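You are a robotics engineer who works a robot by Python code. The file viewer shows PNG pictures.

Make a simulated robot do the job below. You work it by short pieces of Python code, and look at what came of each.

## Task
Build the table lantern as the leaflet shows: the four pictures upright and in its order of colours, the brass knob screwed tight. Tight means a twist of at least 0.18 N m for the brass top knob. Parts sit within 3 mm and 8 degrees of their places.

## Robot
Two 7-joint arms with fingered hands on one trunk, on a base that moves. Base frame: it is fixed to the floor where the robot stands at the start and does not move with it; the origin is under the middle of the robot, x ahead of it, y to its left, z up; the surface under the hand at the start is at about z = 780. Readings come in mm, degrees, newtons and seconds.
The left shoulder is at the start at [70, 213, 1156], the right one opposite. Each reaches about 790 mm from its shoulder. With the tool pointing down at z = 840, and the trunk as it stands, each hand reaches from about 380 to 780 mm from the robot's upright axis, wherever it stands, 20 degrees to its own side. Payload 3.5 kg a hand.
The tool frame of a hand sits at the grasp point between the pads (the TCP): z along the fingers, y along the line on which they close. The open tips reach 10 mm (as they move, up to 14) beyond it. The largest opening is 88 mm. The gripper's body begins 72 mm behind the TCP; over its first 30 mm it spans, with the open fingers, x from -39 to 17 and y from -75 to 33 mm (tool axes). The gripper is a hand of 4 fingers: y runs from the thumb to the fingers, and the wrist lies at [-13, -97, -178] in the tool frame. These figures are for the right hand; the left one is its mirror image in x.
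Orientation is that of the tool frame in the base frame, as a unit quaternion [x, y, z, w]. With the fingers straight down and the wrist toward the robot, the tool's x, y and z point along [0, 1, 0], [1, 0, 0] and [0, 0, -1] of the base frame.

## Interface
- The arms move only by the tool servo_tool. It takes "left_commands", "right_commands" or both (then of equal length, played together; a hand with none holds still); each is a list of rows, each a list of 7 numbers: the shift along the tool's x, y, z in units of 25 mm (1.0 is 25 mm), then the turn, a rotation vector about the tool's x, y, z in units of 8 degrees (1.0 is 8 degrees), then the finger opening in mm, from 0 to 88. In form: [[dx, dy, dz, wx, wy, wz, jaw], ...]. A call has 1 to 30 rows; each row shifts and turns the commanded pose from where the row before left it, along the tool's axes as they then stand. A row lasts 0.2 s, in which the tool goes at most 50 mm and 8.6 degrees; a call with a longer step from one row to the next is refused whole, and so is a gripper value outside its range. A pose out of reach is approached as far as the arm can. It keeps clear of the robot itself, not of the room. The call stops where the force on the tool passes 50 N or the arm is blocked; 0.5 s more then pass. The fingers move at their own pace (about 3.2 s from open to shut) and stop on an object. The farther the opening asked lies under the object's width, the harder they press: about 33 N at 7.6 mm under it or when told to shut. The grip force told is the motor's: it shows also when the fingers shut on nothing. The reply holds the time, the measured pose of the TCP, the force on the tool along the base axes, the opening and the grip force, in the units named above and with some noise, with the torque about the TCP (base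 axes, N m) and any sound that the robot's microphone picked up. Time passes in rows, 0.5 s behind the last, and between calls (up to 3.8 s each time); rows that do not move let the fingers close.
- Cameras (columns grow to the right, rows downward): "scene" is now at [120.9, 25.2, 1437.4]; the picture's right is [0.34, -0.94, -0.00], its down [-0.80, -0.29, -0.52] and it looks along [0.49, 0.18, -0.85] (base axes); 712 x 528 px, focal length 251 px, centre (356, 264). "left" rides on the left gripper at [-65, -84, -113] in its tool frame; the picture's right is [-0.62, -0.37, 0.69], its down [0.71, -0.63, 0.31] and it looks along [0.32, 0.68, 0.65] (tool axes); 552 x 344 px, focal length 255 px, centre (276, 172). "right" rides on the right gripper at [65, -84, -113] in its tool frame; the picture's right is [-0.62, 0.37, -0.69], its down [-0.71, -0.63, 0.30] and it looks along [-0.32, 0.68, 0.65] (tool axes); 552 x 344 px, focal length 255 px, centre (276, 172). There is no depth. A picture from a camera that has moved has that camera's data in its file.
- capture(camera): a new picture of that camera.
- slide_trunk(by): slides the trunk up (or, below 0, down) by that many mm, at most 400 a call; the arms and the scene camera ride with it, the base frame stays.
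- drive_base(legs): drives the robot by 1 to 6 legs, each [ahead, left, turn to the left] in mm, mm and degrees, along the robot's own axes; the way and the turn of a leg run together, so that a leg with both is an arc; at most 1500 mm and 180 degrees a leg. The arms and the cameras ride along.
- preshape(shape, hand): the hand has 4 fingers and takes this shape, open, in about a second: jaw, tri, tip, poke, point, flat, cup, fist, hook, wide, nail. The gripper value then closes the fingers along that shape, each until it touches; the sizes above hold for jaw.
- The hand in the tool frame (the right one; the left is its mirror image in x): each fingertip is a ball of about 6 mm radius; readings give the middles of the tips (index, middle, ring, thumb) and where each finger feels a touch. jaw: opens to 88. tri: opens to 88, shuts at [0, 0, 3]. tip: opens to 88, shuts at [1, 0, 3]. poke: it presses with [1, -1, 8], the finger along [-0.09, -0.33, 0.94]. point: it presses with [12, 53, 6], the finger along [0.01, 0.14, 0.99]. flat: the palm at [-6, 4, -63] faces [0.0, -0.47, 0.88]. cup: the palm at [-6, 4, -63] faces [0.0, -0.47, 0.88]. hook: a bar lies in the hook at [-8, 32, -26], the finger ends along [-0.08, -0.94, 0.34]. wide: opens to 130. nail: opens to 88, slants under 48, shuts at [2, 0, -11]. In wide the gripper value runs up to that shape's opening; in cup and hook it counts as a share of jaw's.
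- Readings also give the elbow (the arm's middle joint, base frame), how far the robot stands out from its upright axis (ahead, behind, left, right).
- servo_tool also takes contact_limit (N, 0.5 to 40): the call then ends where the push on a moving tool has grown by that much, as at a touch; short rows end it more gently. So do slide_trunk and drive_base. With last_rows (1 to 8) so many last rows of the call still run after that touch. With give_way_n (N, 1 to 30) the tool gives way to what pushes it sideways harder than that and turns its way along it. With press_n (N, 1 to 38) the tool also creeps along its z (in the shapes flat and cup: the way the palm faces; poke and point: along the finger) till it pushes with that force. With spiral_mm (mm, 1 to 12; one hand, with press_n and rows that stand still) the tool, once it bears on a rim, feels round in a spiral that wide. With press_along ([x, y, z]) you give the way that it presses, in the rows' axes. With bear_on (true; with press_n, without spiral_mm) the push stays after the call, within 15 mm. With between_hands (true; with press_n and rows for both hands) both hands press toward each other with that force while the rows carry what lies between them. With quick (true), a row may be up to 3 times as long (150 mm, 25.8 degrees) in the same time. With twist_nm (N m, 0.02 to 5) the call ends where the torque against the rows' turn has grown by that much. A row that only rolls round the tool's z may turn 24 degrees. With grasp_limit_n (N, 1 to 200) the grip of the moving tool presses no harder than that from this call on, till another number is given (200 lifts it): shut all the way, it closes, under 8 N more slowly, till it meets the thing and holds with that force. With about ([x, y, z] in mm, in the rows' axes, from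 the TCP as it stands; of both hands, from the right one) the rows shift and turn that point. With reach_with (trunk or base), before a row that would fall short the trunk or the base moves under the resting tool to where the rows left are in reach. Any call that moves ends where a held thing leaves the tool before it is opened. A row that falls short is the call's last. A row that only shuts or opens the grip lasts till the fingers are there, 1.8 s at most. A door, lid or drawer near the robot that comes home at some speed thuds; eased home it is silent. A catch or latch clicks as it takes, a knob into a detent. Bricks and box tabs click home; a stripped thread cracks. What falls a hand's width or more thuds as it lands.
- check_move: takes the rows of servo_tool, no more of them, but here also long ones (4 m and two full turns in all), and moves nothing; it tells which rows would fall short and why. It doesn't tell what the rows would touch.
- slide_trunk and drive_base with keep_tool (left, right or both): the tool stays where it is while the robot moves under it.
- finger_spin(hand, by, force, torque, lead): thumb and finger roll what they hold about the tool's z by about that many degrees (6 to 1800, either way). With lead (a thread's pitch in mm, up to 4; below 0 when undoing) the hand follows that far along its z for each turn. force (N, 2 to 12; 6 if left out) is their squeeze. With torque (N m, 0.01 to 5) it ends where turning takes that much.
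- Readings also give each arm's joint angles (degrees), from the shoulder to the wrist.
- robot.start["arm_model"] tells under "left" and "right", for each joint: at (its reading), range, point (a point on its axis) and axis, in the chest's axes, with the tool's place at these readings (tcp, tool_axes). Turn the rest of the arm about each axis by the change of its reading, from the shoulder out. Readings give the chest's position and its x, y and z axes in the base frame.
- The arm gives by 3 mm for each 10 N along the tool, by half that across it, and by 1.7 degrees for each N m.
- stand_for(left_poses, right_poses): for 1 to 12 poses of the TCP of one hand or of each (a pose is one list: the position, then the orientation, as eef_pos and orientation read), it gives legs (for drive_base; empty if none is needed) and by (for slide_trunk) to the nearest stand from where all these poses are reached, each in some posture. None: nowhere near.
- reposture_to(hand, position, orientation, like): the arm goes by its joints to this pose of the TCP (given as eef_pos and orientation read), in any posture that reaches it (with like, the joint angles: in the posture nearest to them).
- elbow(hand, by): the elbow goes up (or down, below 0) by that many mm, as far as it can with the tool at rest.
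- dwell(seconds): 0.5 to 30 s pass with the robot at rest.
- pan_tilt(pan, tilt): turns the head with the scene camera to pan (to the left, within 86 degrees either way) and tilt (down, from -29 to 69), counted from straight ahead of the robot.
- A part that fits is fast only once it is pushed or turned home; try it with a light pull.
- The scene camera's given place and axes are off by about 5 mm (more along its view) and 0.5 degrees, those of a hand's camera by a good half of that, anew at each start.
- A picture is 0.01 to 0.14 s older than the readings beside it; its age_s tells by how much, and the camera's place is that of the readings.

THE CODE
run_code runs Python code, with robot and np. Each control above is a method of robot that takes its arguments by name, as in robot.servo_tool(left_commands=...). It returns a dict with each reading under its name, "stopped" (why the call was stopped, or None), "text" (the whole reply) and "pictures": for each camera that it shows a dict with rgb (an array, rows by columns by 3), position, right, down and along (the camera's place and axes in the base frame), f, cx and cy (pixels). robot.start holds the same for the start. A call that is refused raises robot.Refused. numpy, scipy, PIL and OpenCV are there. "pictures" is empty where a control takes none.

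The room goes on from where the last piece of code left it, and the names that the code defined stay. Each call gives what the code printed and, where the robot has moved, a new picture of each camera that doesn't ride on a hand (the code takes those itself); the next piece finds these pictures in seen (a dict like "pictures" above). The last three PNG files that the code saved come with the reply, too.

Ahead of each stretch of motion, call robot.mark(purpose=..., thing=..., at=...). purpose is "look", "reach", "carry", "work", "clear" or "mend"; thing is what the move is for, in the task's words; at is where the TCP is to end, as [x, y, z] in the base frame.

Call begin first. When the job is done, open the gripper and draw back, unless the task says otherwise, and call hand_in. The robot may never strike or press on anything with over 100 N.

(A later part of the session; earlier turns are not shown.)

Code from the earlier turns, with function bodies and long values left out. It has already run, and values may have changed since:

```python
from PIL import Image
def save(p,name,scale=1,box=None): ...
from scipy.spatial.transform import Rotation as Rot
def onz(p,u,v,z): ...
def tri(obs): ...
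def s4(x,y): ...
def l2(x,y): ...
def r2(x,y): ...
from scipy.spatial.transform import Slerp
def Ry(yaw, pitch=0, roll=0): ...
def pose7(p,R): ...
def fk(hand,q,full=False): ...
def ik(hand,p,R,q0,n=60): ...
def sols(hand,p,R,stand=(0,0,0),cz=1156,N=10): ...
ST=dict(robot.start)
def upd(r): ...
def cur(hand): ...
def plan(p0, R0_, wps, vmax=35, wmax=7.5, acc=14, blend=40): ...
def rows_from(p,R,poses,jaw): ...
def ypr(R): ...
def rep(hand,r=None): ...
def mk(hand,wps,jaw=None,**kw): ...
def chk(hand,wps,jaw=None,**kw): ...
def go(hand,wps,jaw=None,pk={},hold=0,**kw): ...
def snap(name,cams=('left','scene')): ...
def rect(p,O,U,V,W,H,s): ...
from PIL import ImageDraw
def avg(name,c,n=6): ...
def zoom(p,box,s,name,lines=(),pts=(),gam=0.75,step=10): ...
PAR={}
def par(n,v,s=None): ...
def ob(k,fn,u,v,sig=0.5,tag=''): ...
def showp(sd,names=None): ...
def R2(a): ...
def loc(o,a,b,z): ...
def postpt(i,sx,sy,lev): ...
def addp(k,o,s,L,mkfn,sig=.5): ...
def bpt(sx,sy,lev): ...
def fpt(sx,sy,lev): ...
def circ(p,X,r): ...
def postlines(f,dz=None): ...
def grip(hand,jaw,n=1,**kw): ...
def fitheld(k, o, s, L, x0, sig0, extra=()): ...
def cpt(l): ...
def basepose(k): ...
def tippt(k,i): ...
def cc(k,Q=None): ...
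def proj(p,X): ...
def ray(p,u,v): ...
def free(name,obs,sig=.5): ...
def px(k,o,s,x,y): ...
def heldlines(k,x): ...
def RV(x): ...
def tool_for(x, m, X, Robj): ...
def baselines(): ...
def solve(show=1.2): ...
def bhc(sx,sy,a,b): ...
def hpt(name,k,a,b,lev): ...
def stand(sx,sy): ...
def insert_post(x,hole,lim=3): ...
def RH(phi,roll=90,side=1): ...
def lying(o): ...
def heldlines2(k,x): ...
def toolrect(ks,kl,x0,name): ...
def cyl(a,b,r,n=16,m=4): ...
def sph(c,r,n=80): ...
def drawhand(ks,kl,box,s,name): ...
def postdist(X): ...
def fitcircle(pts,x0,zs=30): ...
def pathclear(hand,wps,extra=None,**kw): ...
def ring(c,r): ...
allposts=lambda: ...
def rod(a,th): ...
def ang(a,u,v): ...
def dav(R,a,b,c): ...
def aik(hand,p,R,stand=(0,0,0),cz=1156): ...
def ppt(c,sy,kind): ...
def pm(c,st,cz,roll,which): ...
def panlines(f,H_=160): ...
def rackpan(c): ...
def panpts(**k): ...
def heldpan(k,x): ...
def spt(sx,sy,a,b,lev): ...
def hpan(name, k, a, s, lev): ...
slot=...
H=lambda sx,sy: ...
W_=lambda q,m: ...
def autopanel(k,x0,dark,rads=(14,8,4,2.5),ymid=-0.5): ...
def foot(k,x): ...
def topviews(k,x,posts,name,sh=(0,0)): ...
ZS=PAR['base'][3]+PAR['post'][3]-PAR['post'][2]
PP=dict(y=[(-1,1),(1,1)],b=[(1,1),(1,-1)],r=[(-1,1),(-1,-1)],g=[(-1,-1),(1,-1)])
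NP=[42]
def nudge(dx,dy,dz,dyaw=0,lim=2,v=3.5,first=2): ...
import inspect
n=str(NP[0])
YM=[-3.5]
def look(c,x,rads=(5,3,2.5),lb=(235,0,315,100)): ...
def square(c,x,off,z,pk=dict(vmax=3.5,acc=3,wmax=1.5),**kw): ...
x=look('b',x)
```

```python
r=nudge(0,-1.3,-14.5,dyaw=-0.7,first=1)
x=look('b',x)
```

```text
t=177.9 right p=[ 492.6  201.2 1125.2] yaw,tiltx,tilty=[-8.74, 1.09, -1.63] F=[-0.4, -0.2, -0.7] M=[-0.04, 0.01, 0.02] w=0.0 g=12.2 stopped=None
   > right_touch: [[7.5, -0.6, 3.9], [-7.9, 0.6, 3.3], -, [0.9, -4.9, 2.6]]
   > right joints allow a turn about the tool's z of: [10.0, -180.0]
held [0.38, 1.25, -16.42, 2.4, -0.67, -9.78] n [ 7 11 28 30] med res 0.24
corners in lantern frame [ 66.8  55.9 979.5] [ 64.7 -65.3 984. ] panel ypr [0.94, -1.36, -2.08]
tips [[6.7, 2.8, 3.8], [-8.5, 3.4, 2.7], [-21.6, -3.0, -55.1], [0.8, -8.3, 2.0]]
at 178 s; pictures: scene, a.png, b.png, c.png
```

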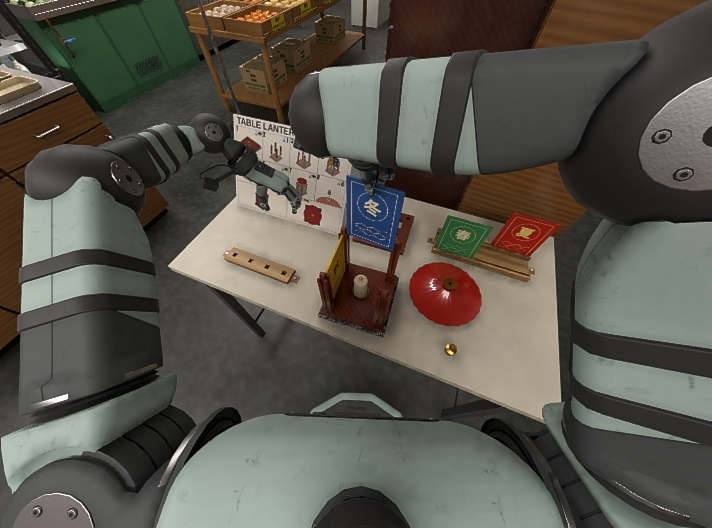

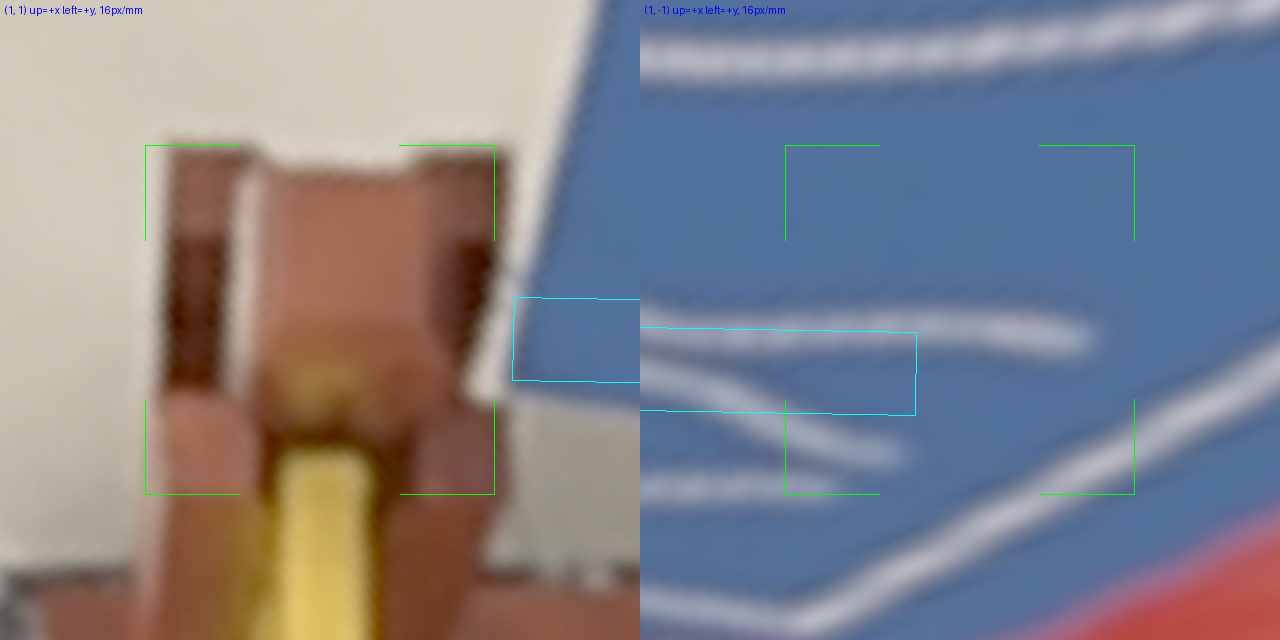

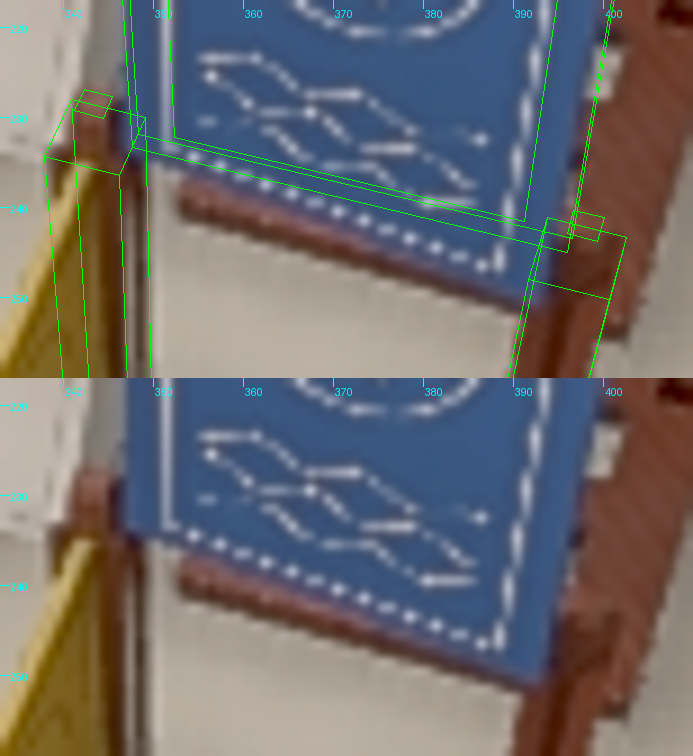

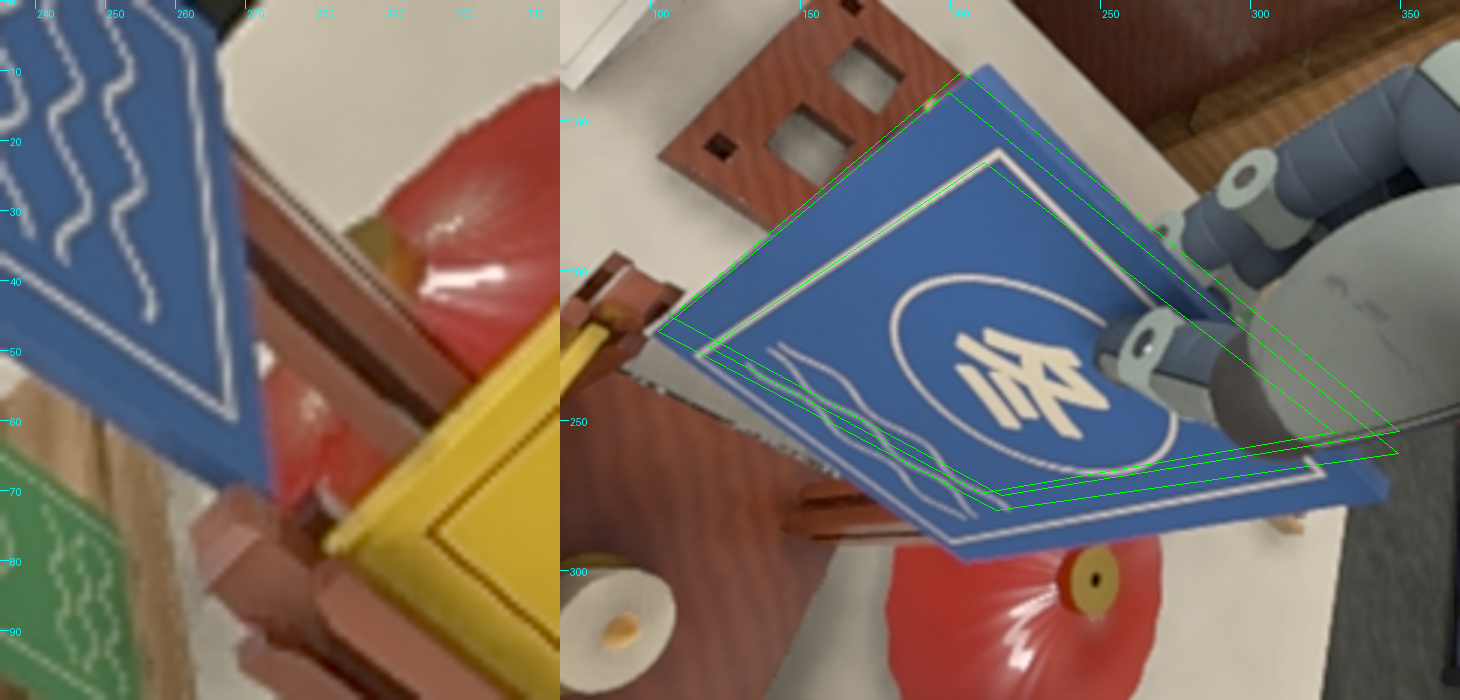

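```python
k=str(NP[0]-1)+'_r'
x=fitheld(k,(70,110),3,panpts(TL=(440,153),BL=(137,356),BR=(393,543),TR=(763,473)),[-1.2,-2,-15,0,0,0],[8,2,8,15,15,15])
YM[0]=-2.5
x=look('b',x,rads=(3,2.5))
```

```text
held [-1.81, 0.16, -14.33, 5.7, -0.22, -1.89] res [-0.1, -0.2, 0.2, 0.4, -0.4, -0.4, 0.2, 0.2]
held [-1.69, -0.2, -14.5, 5.6, -0.17, -1.8] n [12 30 30 30] med res 0.02
corners in lantern frame [ 64.8  56.8 978.4] [ 45.9 -63.  982. ] panel ypr [-7.11, -4.49, -0.98]
tips [[6.7, 2.8, 3.8], [-8.5, 3.4, 2.7], [-21.6, -3.0, -55.1], [0.8, -8.3, 2.0]]
at 178 s; pictures: a.png, b.png, c.png
```

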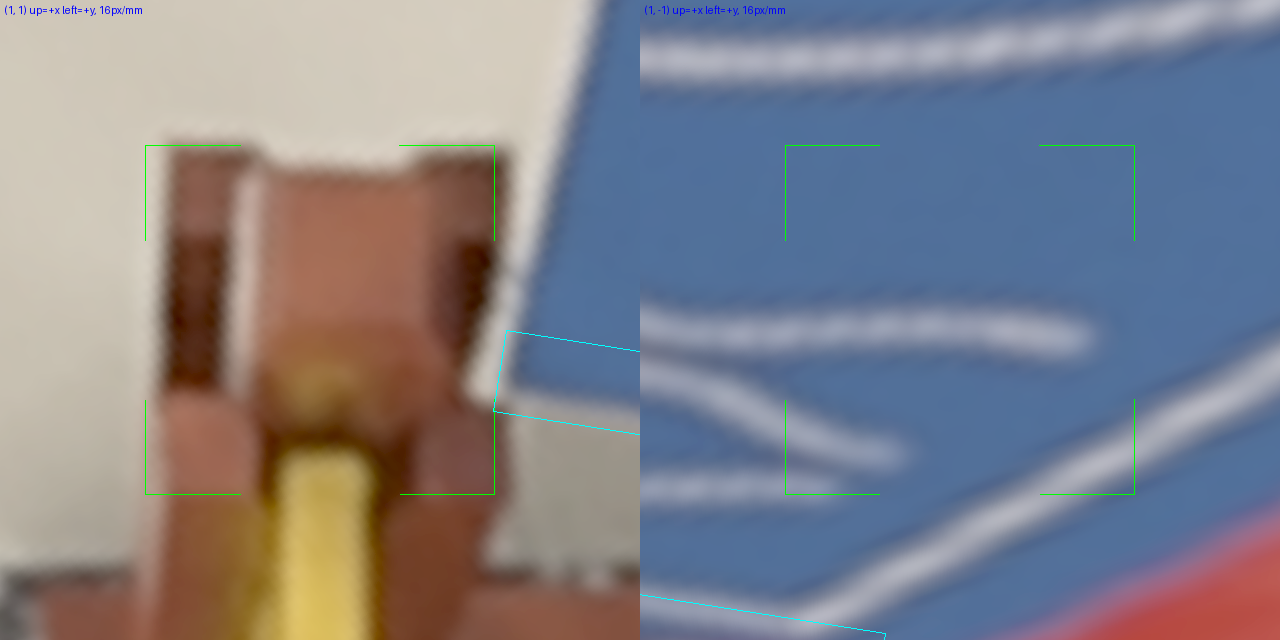

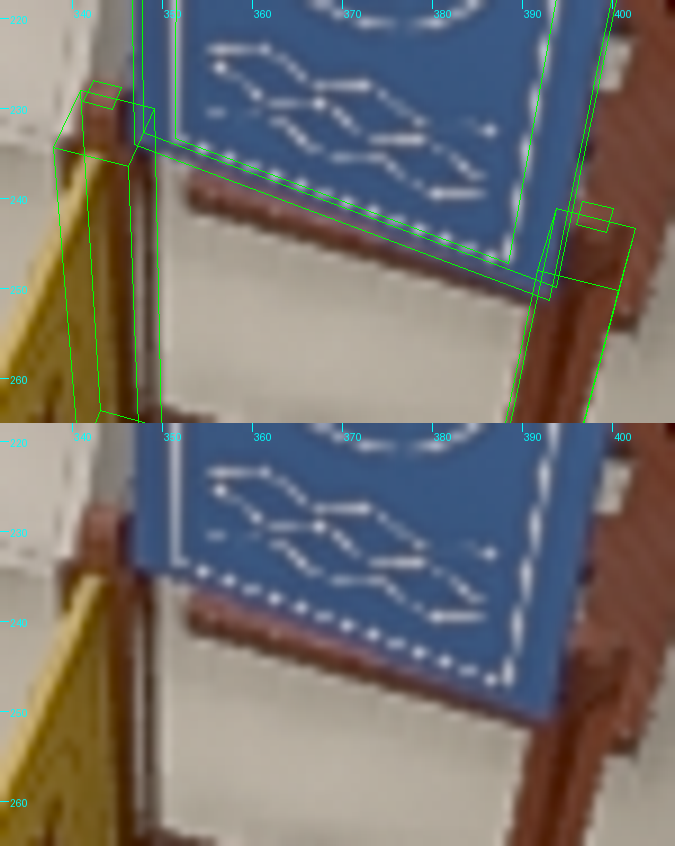

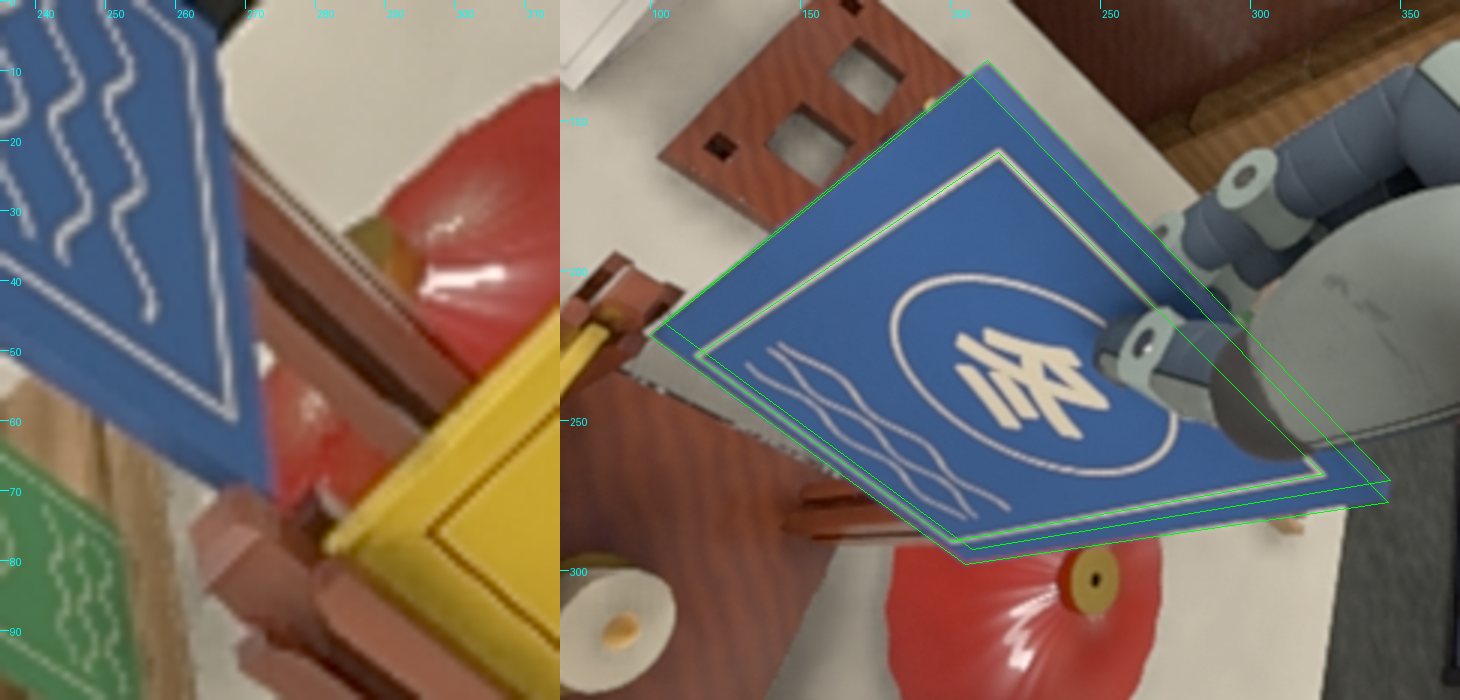

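```python
def sq_pose(c,x,off,z):
    T,RT=tool_for(x,[0,0,160],np.r_[slot[c][0]+R2(PAR['base'][2])@off,z],Ry(slot[c][1]))
    t,R=cc(str(NP[0]-1)+'_r')['tcp'];t0,R0_=cur('right');return T+t0-t,R0_@R.T@RT
T,RT=sq_pose('b',x,[-0.2,-1.0],979.5);t,R=cur('right')
Rm=Slerp([0,1],Rot.from_matrix([R,RT]))(0.4).as_matrix()
r=go('right',[(t+0.4*(T-t)+[0,1.5,1.5],Rm),(T,RT)],pk=dict(vmax=4,acc=3,wmax=2.5,blend=2))
x=look('b',x)
```

```text
t=179.5 right p=[ 492.8  201.4 1124.8] yaw,tiltx,tilty=[-0.17, 5.6, 0.07] F=[0.1, 0.8, -0.9] M=[0.01, 0.0, -0.01] w=0.0 g=12.3 stopped=None
   > right_touch: [[6.4, -0.7, 4.1], [-8.0, 1.4, 3.6], -, [-0.5, -5.3, 1.7]]
   > right joints allow a turn about the tool's z of: [20.0, -180.0]
held [-1.79, -0.17, -14.54, 5.91, -0.36, -2.28] n [12 30 30 30] med res 0.01
corners in lantern frame [ 66.2  58.4 978.9] [ 66.5 -62.8 979.7] panel ypr [2.16, -0.33, -0.38]
tips [[6.7, 2.8, 3.8], [-8.5, 3.4, 2.7], [-21.6, -3.0, -55.1], [0.1, -7.6, 1.2]]
at 180 s; pictures: scene, a.png, b.png, c.png
```

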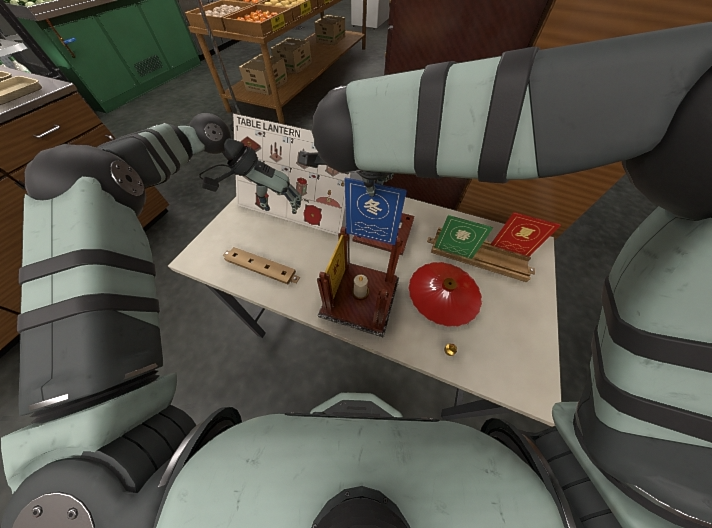

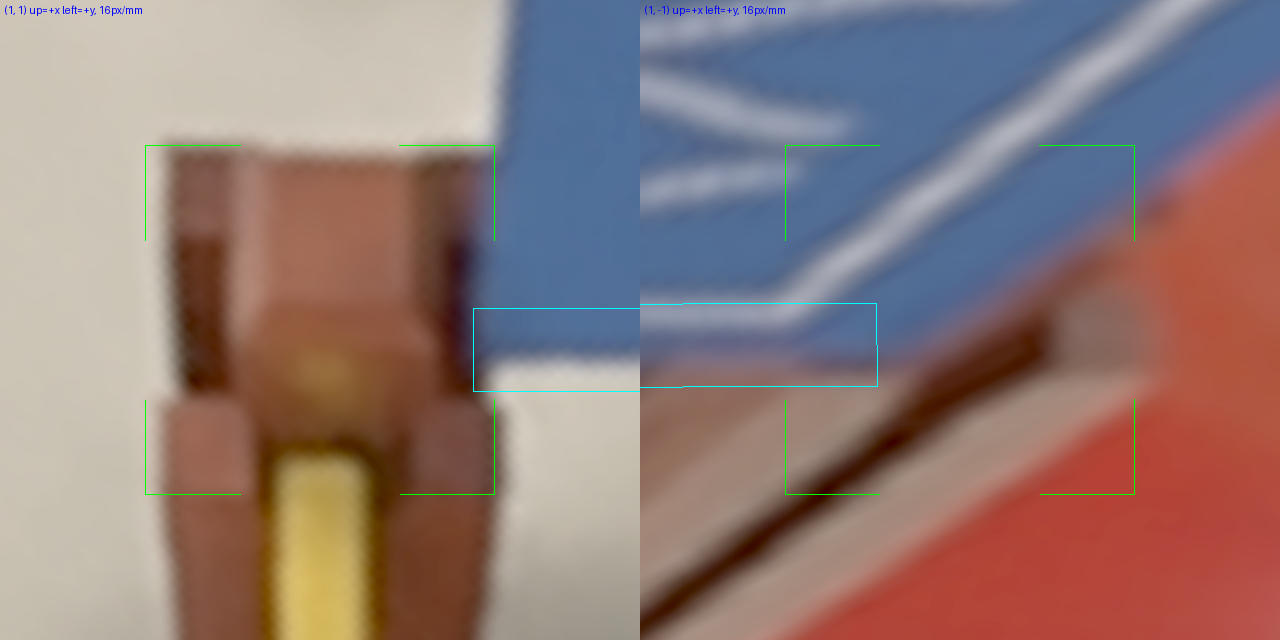

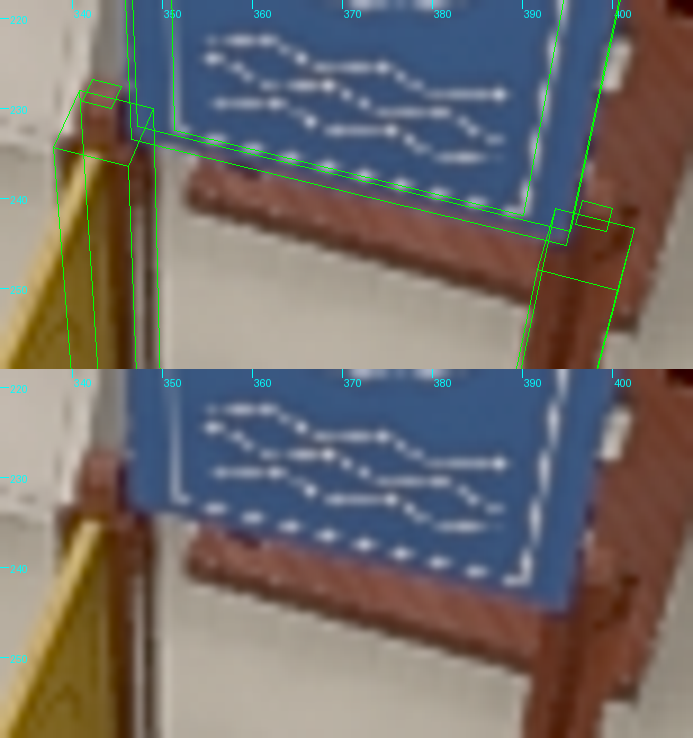

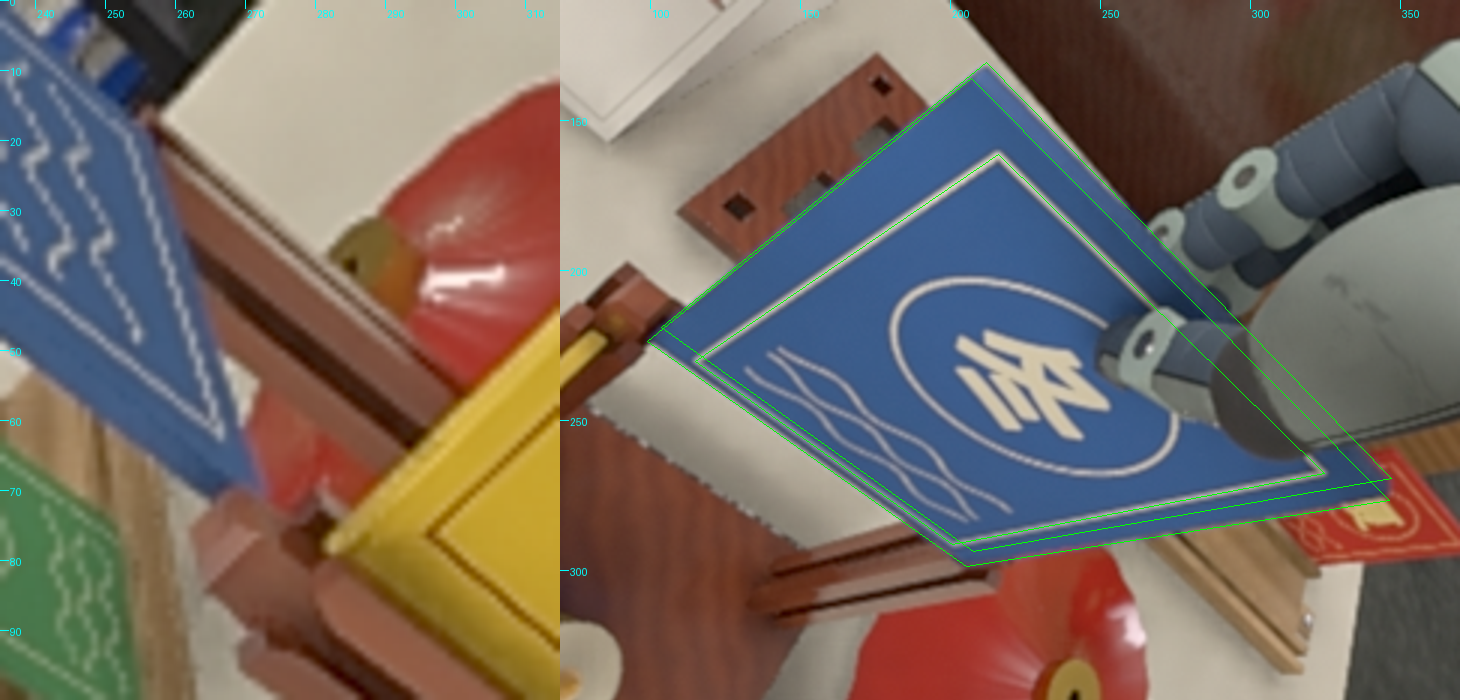

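```python
t,R=cur('right')
r=go('right',[(t+np.r_[R2(2.0)@[0.6,2.0],0],None)],pk=dict(vmax=2,acc=2))
x=look('b',x)
```

```text
t=180.2 right p=[ 494.1  203.5 1125.1] yaw,tiltx,tilty=[-0.16, 5.68, -0.01] F=[0.2, 0.0, -0.8] M=[-0.01, -0.01, 0.0] w=0.0 g=12.0 stopped=None
   > right_touch: [[6.2, 0.3, 4.1], [-8.8, 0.8, 3.4], -, [-1.0, -5.0, 2.0]]
   > right joints allow a turn about the tool's z of: [20.0, -180.0]
held [-2.17, -0.17, -14.47, 5.82, -0.09, -3.37] n [11 30 30 30] med res 0.0
corners in lantern frame [ 66.8  60.5 979.3] [ 69.3 -60.7 979.7] panel ypr [3.19, -0.2, -0.23]
tips [[6.7, 2.8, 3.8], [-8.4, 5.2, 3.0], [-21.6, -3.0, -55.1], [0.1, -7.6, 1.2]]
at 181 s; pictures: scene, a.png, b.png, c.png
```

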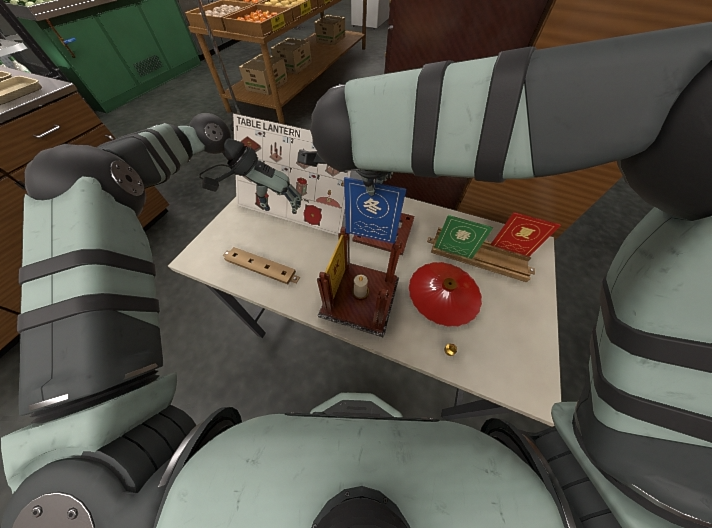

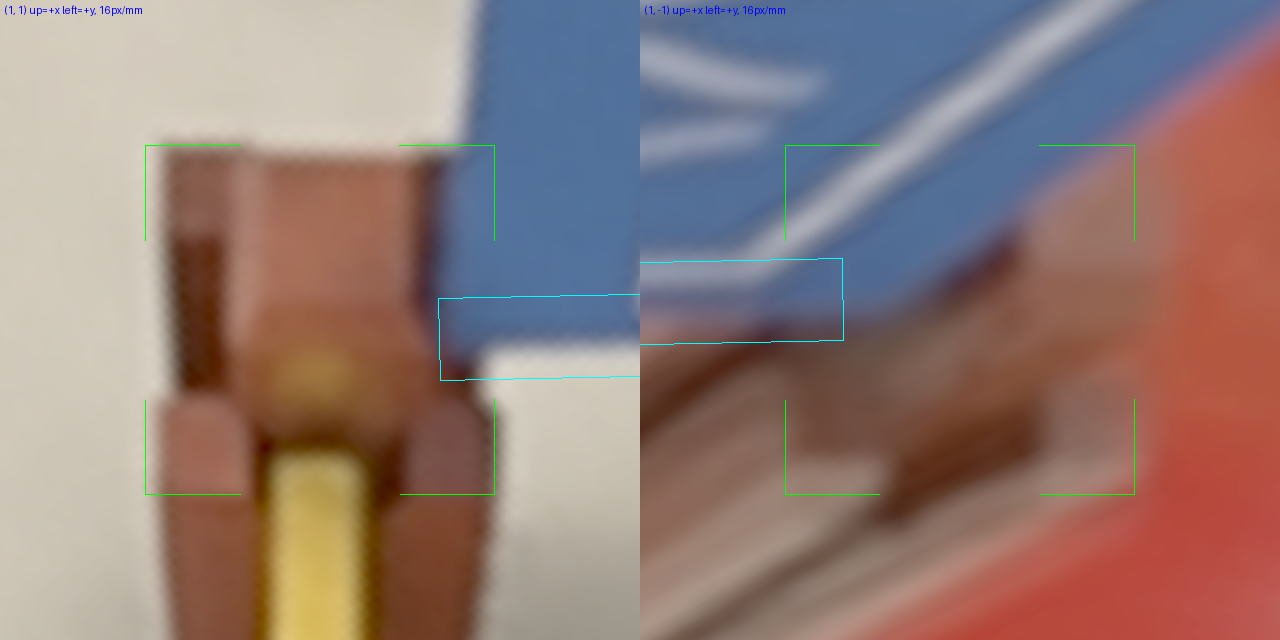

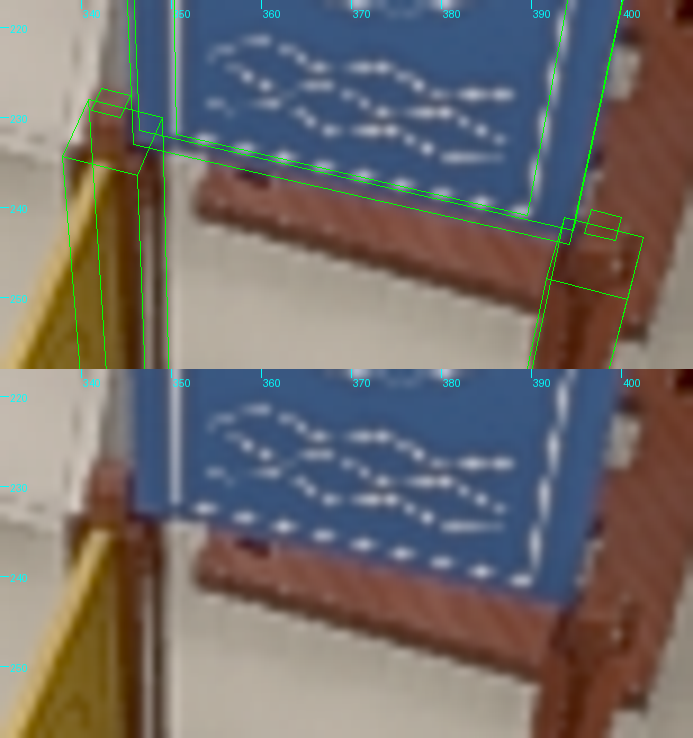

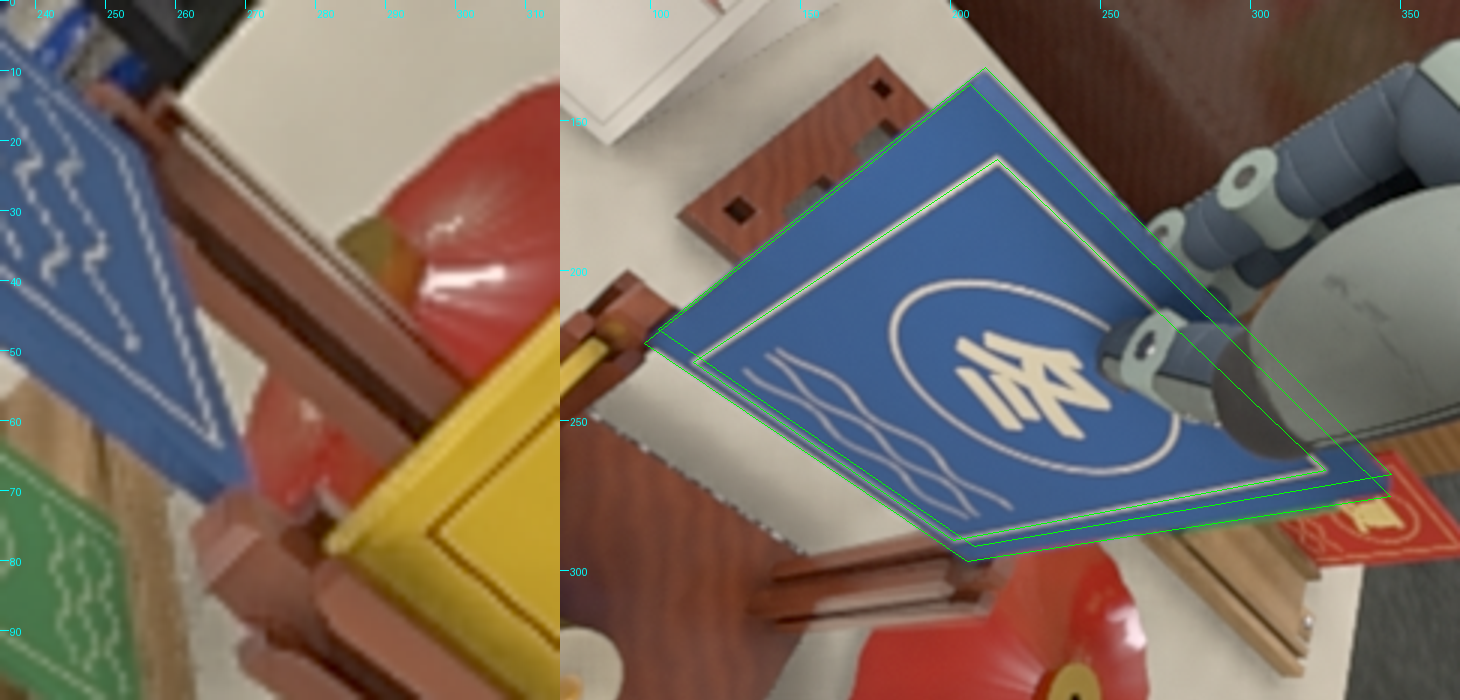

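```python
x=look('b',x)
```

```text
held [-2.16, -0.2, -14.51, 5.76, -0.09, -3.39] n [11 30 30 30] med res 0.02
corners in lantern frame [ 66.9  60.6 979.3] [ 69.5 -60.7 979.8] panel ypr [3.21, -0.14, -0.22]
tips [[6.7, 2.8, 3.8], [-8.4, 5.2, 3.0], [-21.6, -3.0, -55.1], [0.1, -7.6, 1.2]]
at 181 s; pictures: a.png, b.png, c.png
```

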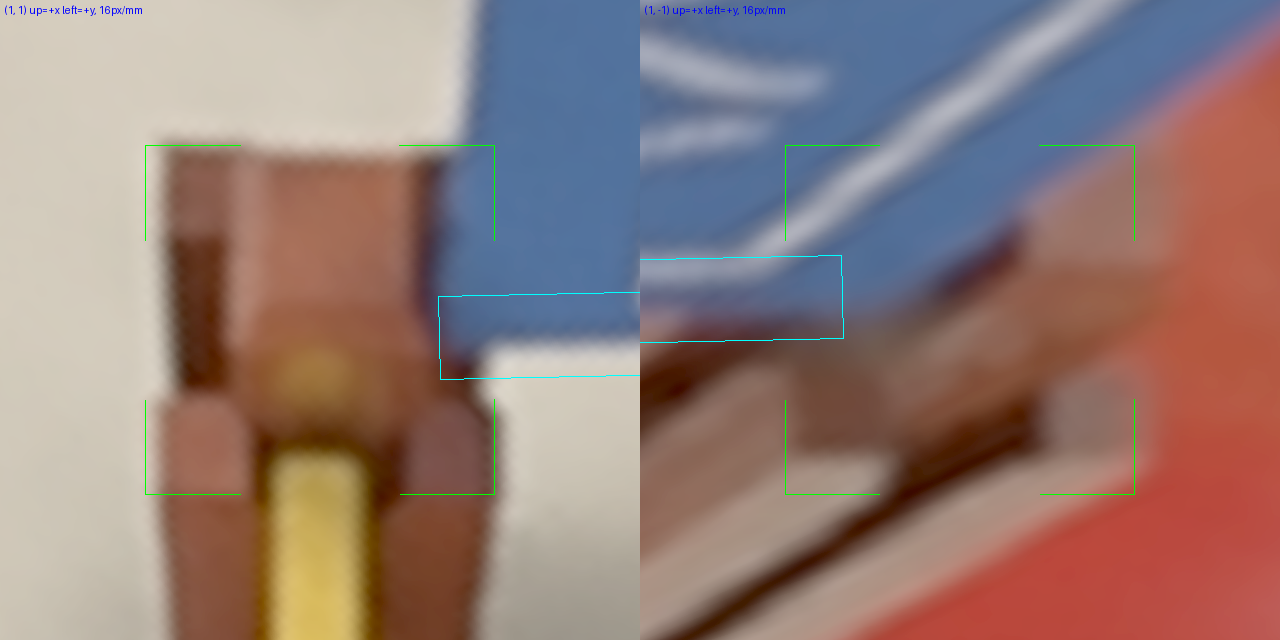

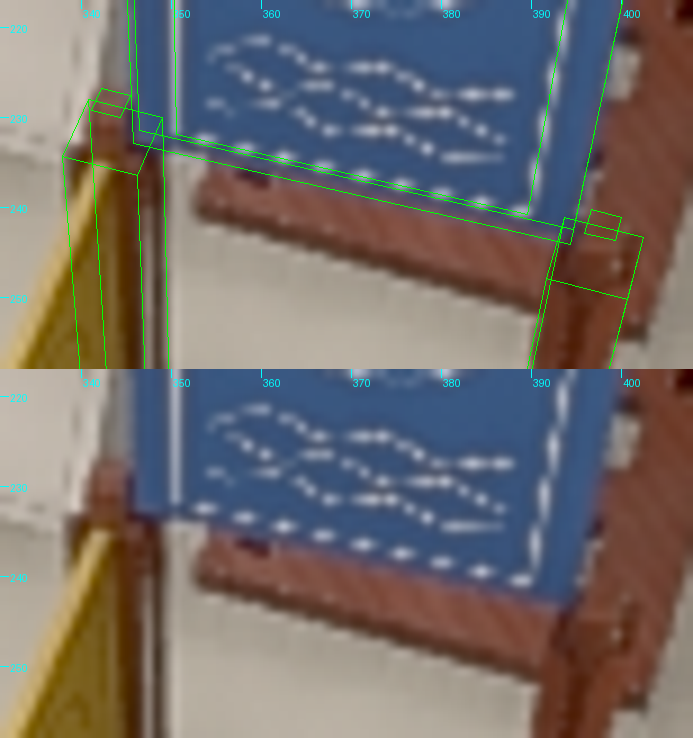

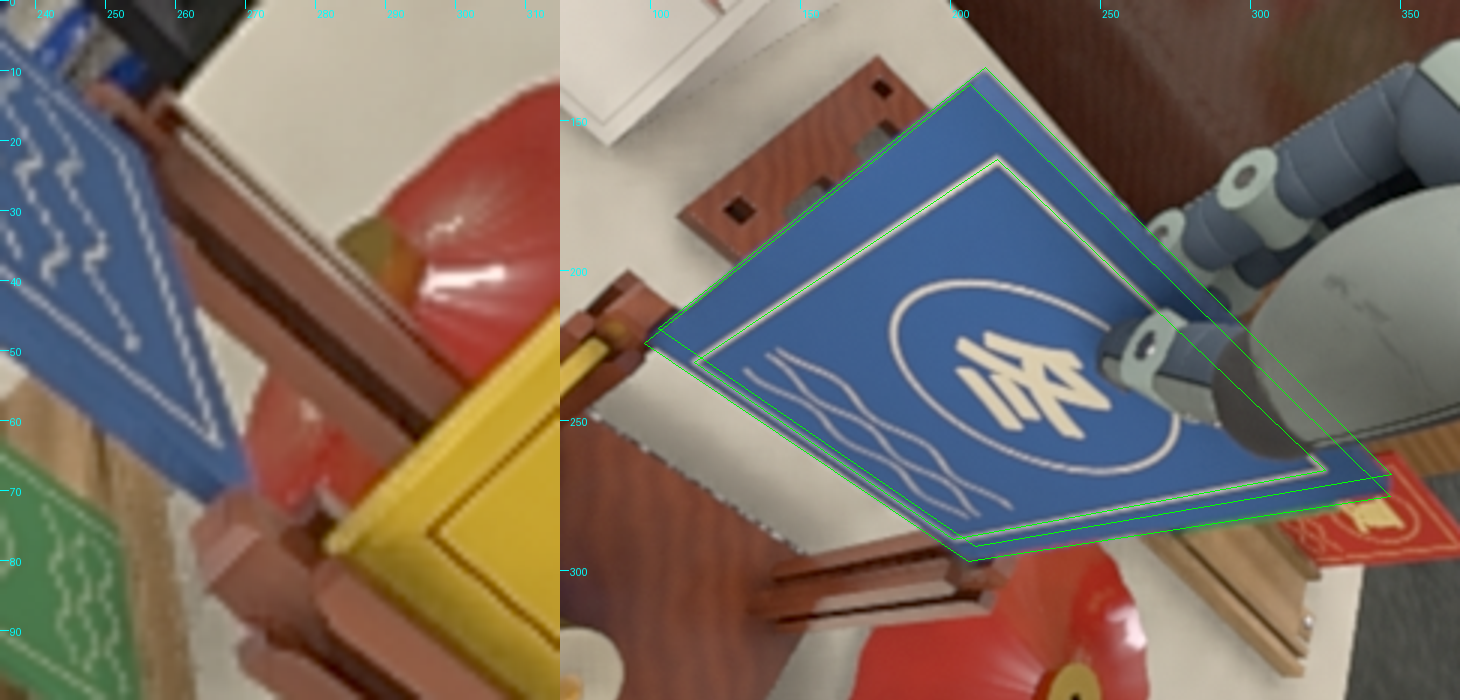

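```python
r=nudge(0.9,0,-10,first=0.5)
x=look('b',x)
```

```text
t=182.1 right p=[ 495.8  203.2 1113. ] yaw,tiltx,tilty=[-0.16, 5.68, -0.01] F=[-0.5, -0.6, -0.1] M=[-0.02, -0.02, 0.05] w=0.0 g=12.2 stopped=None
   > right_touch: [[6.3, 0.6, 3.3], [-7.8, 1.1, 3.7], -, [0.4, -4.9, 2.4]]
   > right joints allow a turn about the tool's z of: [20.0, -190.0]
held [-1.31, -4.34, -18.37, 3.65, -1.22, -5.67] n [11 18 27 11] med res 0.26
corners in lantern frame [ 67.8  57.7 969.4] [ 75.1 -63.3 972.6] panel ypr [5.51, 2.07, -1.36]
tips [[6.7, 2.8, 3.8], [-8.0, 3.8, 3.3], [-21.6, -3.0, -55.1], [-1.2, -9.1, 1.3]]
at 182 s; pictures: scene, a.png, b.png, c.png
```

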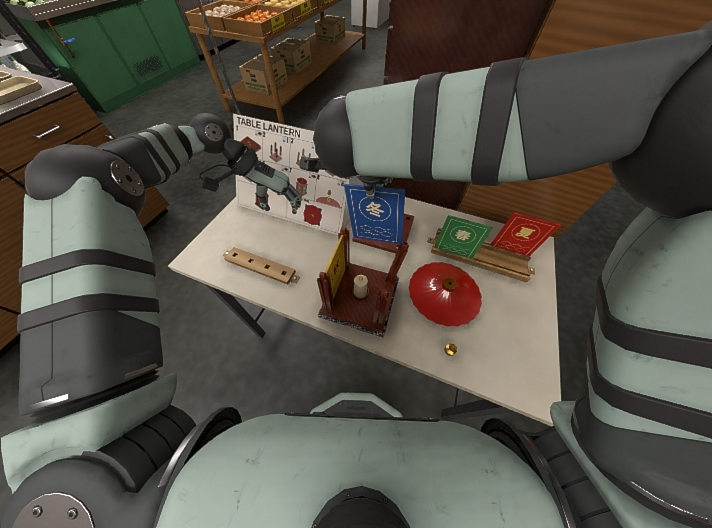

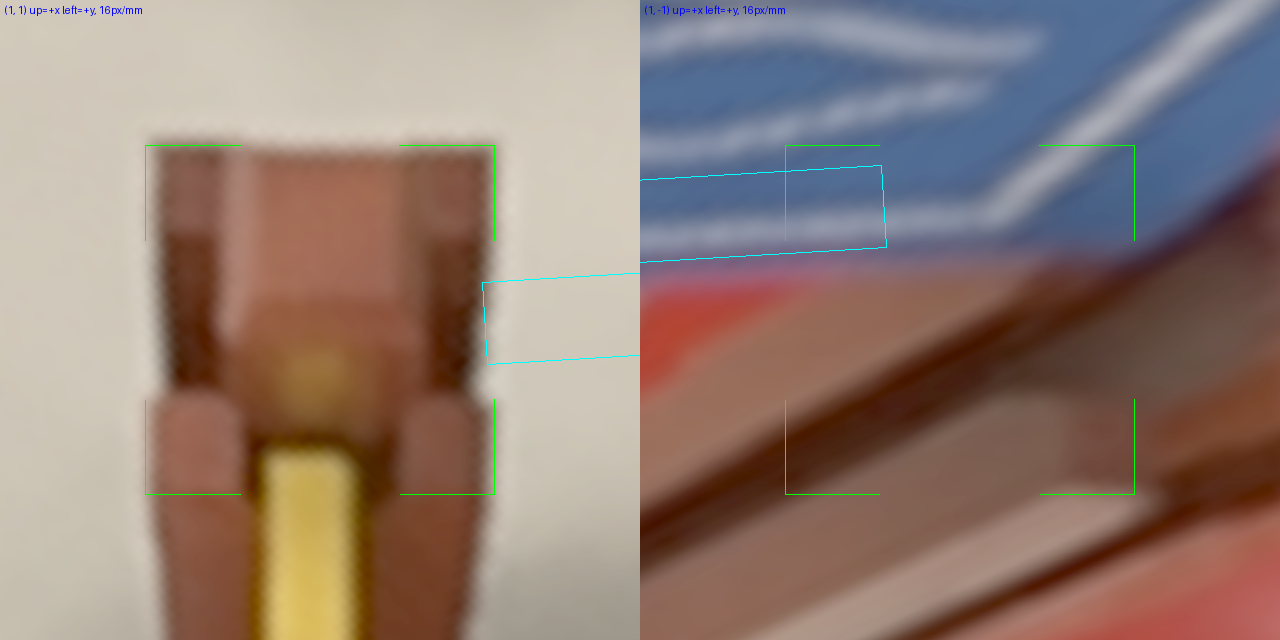

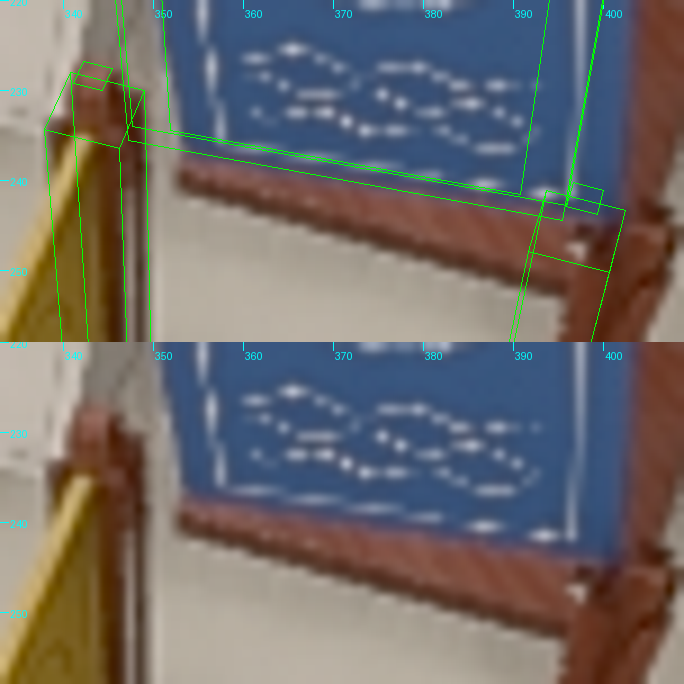

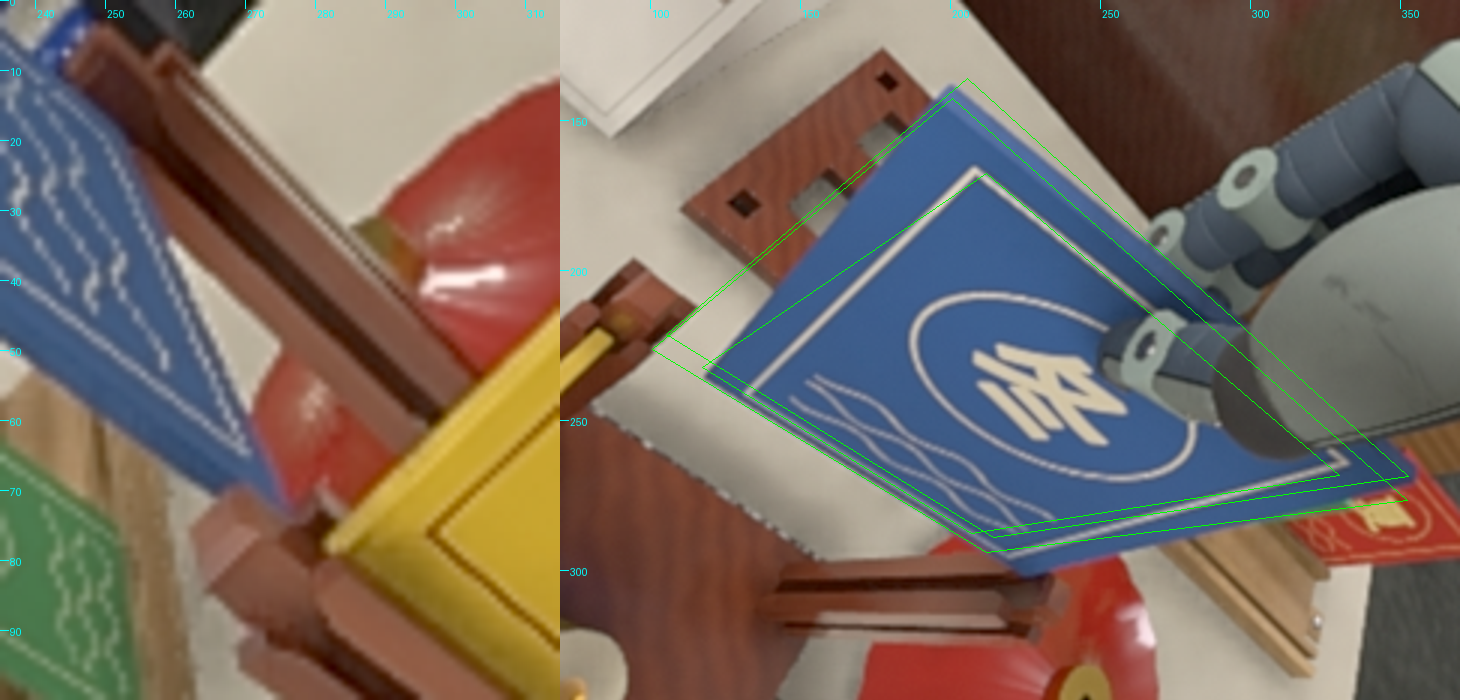

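```python
k=str(NP[0]-1)+'_r'
x=fitheld(k,(70,110),3,panpts(TL=(416,171),BL=(186,396),BR=(452,556),TR=(789,461)),[-1.2,-2,-15,0,0,0],[8,2,8,15,15,15])
x=look('b',x,rads=(3,2.5))
k=str(NP[0]-1)+'_r'
def topwide(k,x,c,w=60,h=50,s=14,name='a.png',z=None,posts=((1,1),(1,-1),(-1,1),(-1,-1))):
    F=foot(k,x);U=np.r_[R2(PAR['base'][2])@[0,-1],0];V=np.r_[R2(PAR['base'][2])@[-1,0],0]
    O=np.r_[PAR['base'][:2]+R2(PAR['base'][2])@c,z or ZS]-w/2*U-h/2*V
    im=Image.fromarray((255*(rect(cc(k),O,U,V,w,h,s)/255.)**.6).astype(np.uint8));d=ImageDraw.Draw(im)
    P2=lambda X:[(float((q-O)@U*s),float((q-O)@V*s)) for q in X]
    for sx,sy in posts:
        c=np.r_[H(sx,sy)[:2],ZS]
        for a in (1,-1):
            for b in (1,-1): d.line(P2([c+a*10.9*U+b*5*V,c+a*10.9*U+b*10.9*V,c+a*5*U+b*10.9*V]),fill=(0,255,0))
    d.line(P2(F),fill=(0,255,255));im.save(name)
topwide(k,x,[68,-80],70,50)
zoom(cc(k),(120,260,260,335),9,'b.png',allposts())
```

```text
held [-0.09, -0.55, -15.38, 4.53, -7.38, -4.24] res [-0.2, 0.0, 0.4, 0.2, -0.6, -0.1, 0.3, -0.0]
held [-0.11, -0.59, -14.88, 4.48, -7.23, -3.83] n [11 30 30 30] med res 0.03
corners in lantern frame [ 71.7  41.8 961.3] [ 74.4 -78.4 976.9] panel ypr [3.41, 1.37, -7.33]
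tips [[6.7, 2.8, 3.8], [-8.0, 3.8, 3.3], [-21.6, -3.0, -55.1], [-1.2, -9.1, 1.3]]
at 182 s; pictures: c.png, a.png, b.png
```

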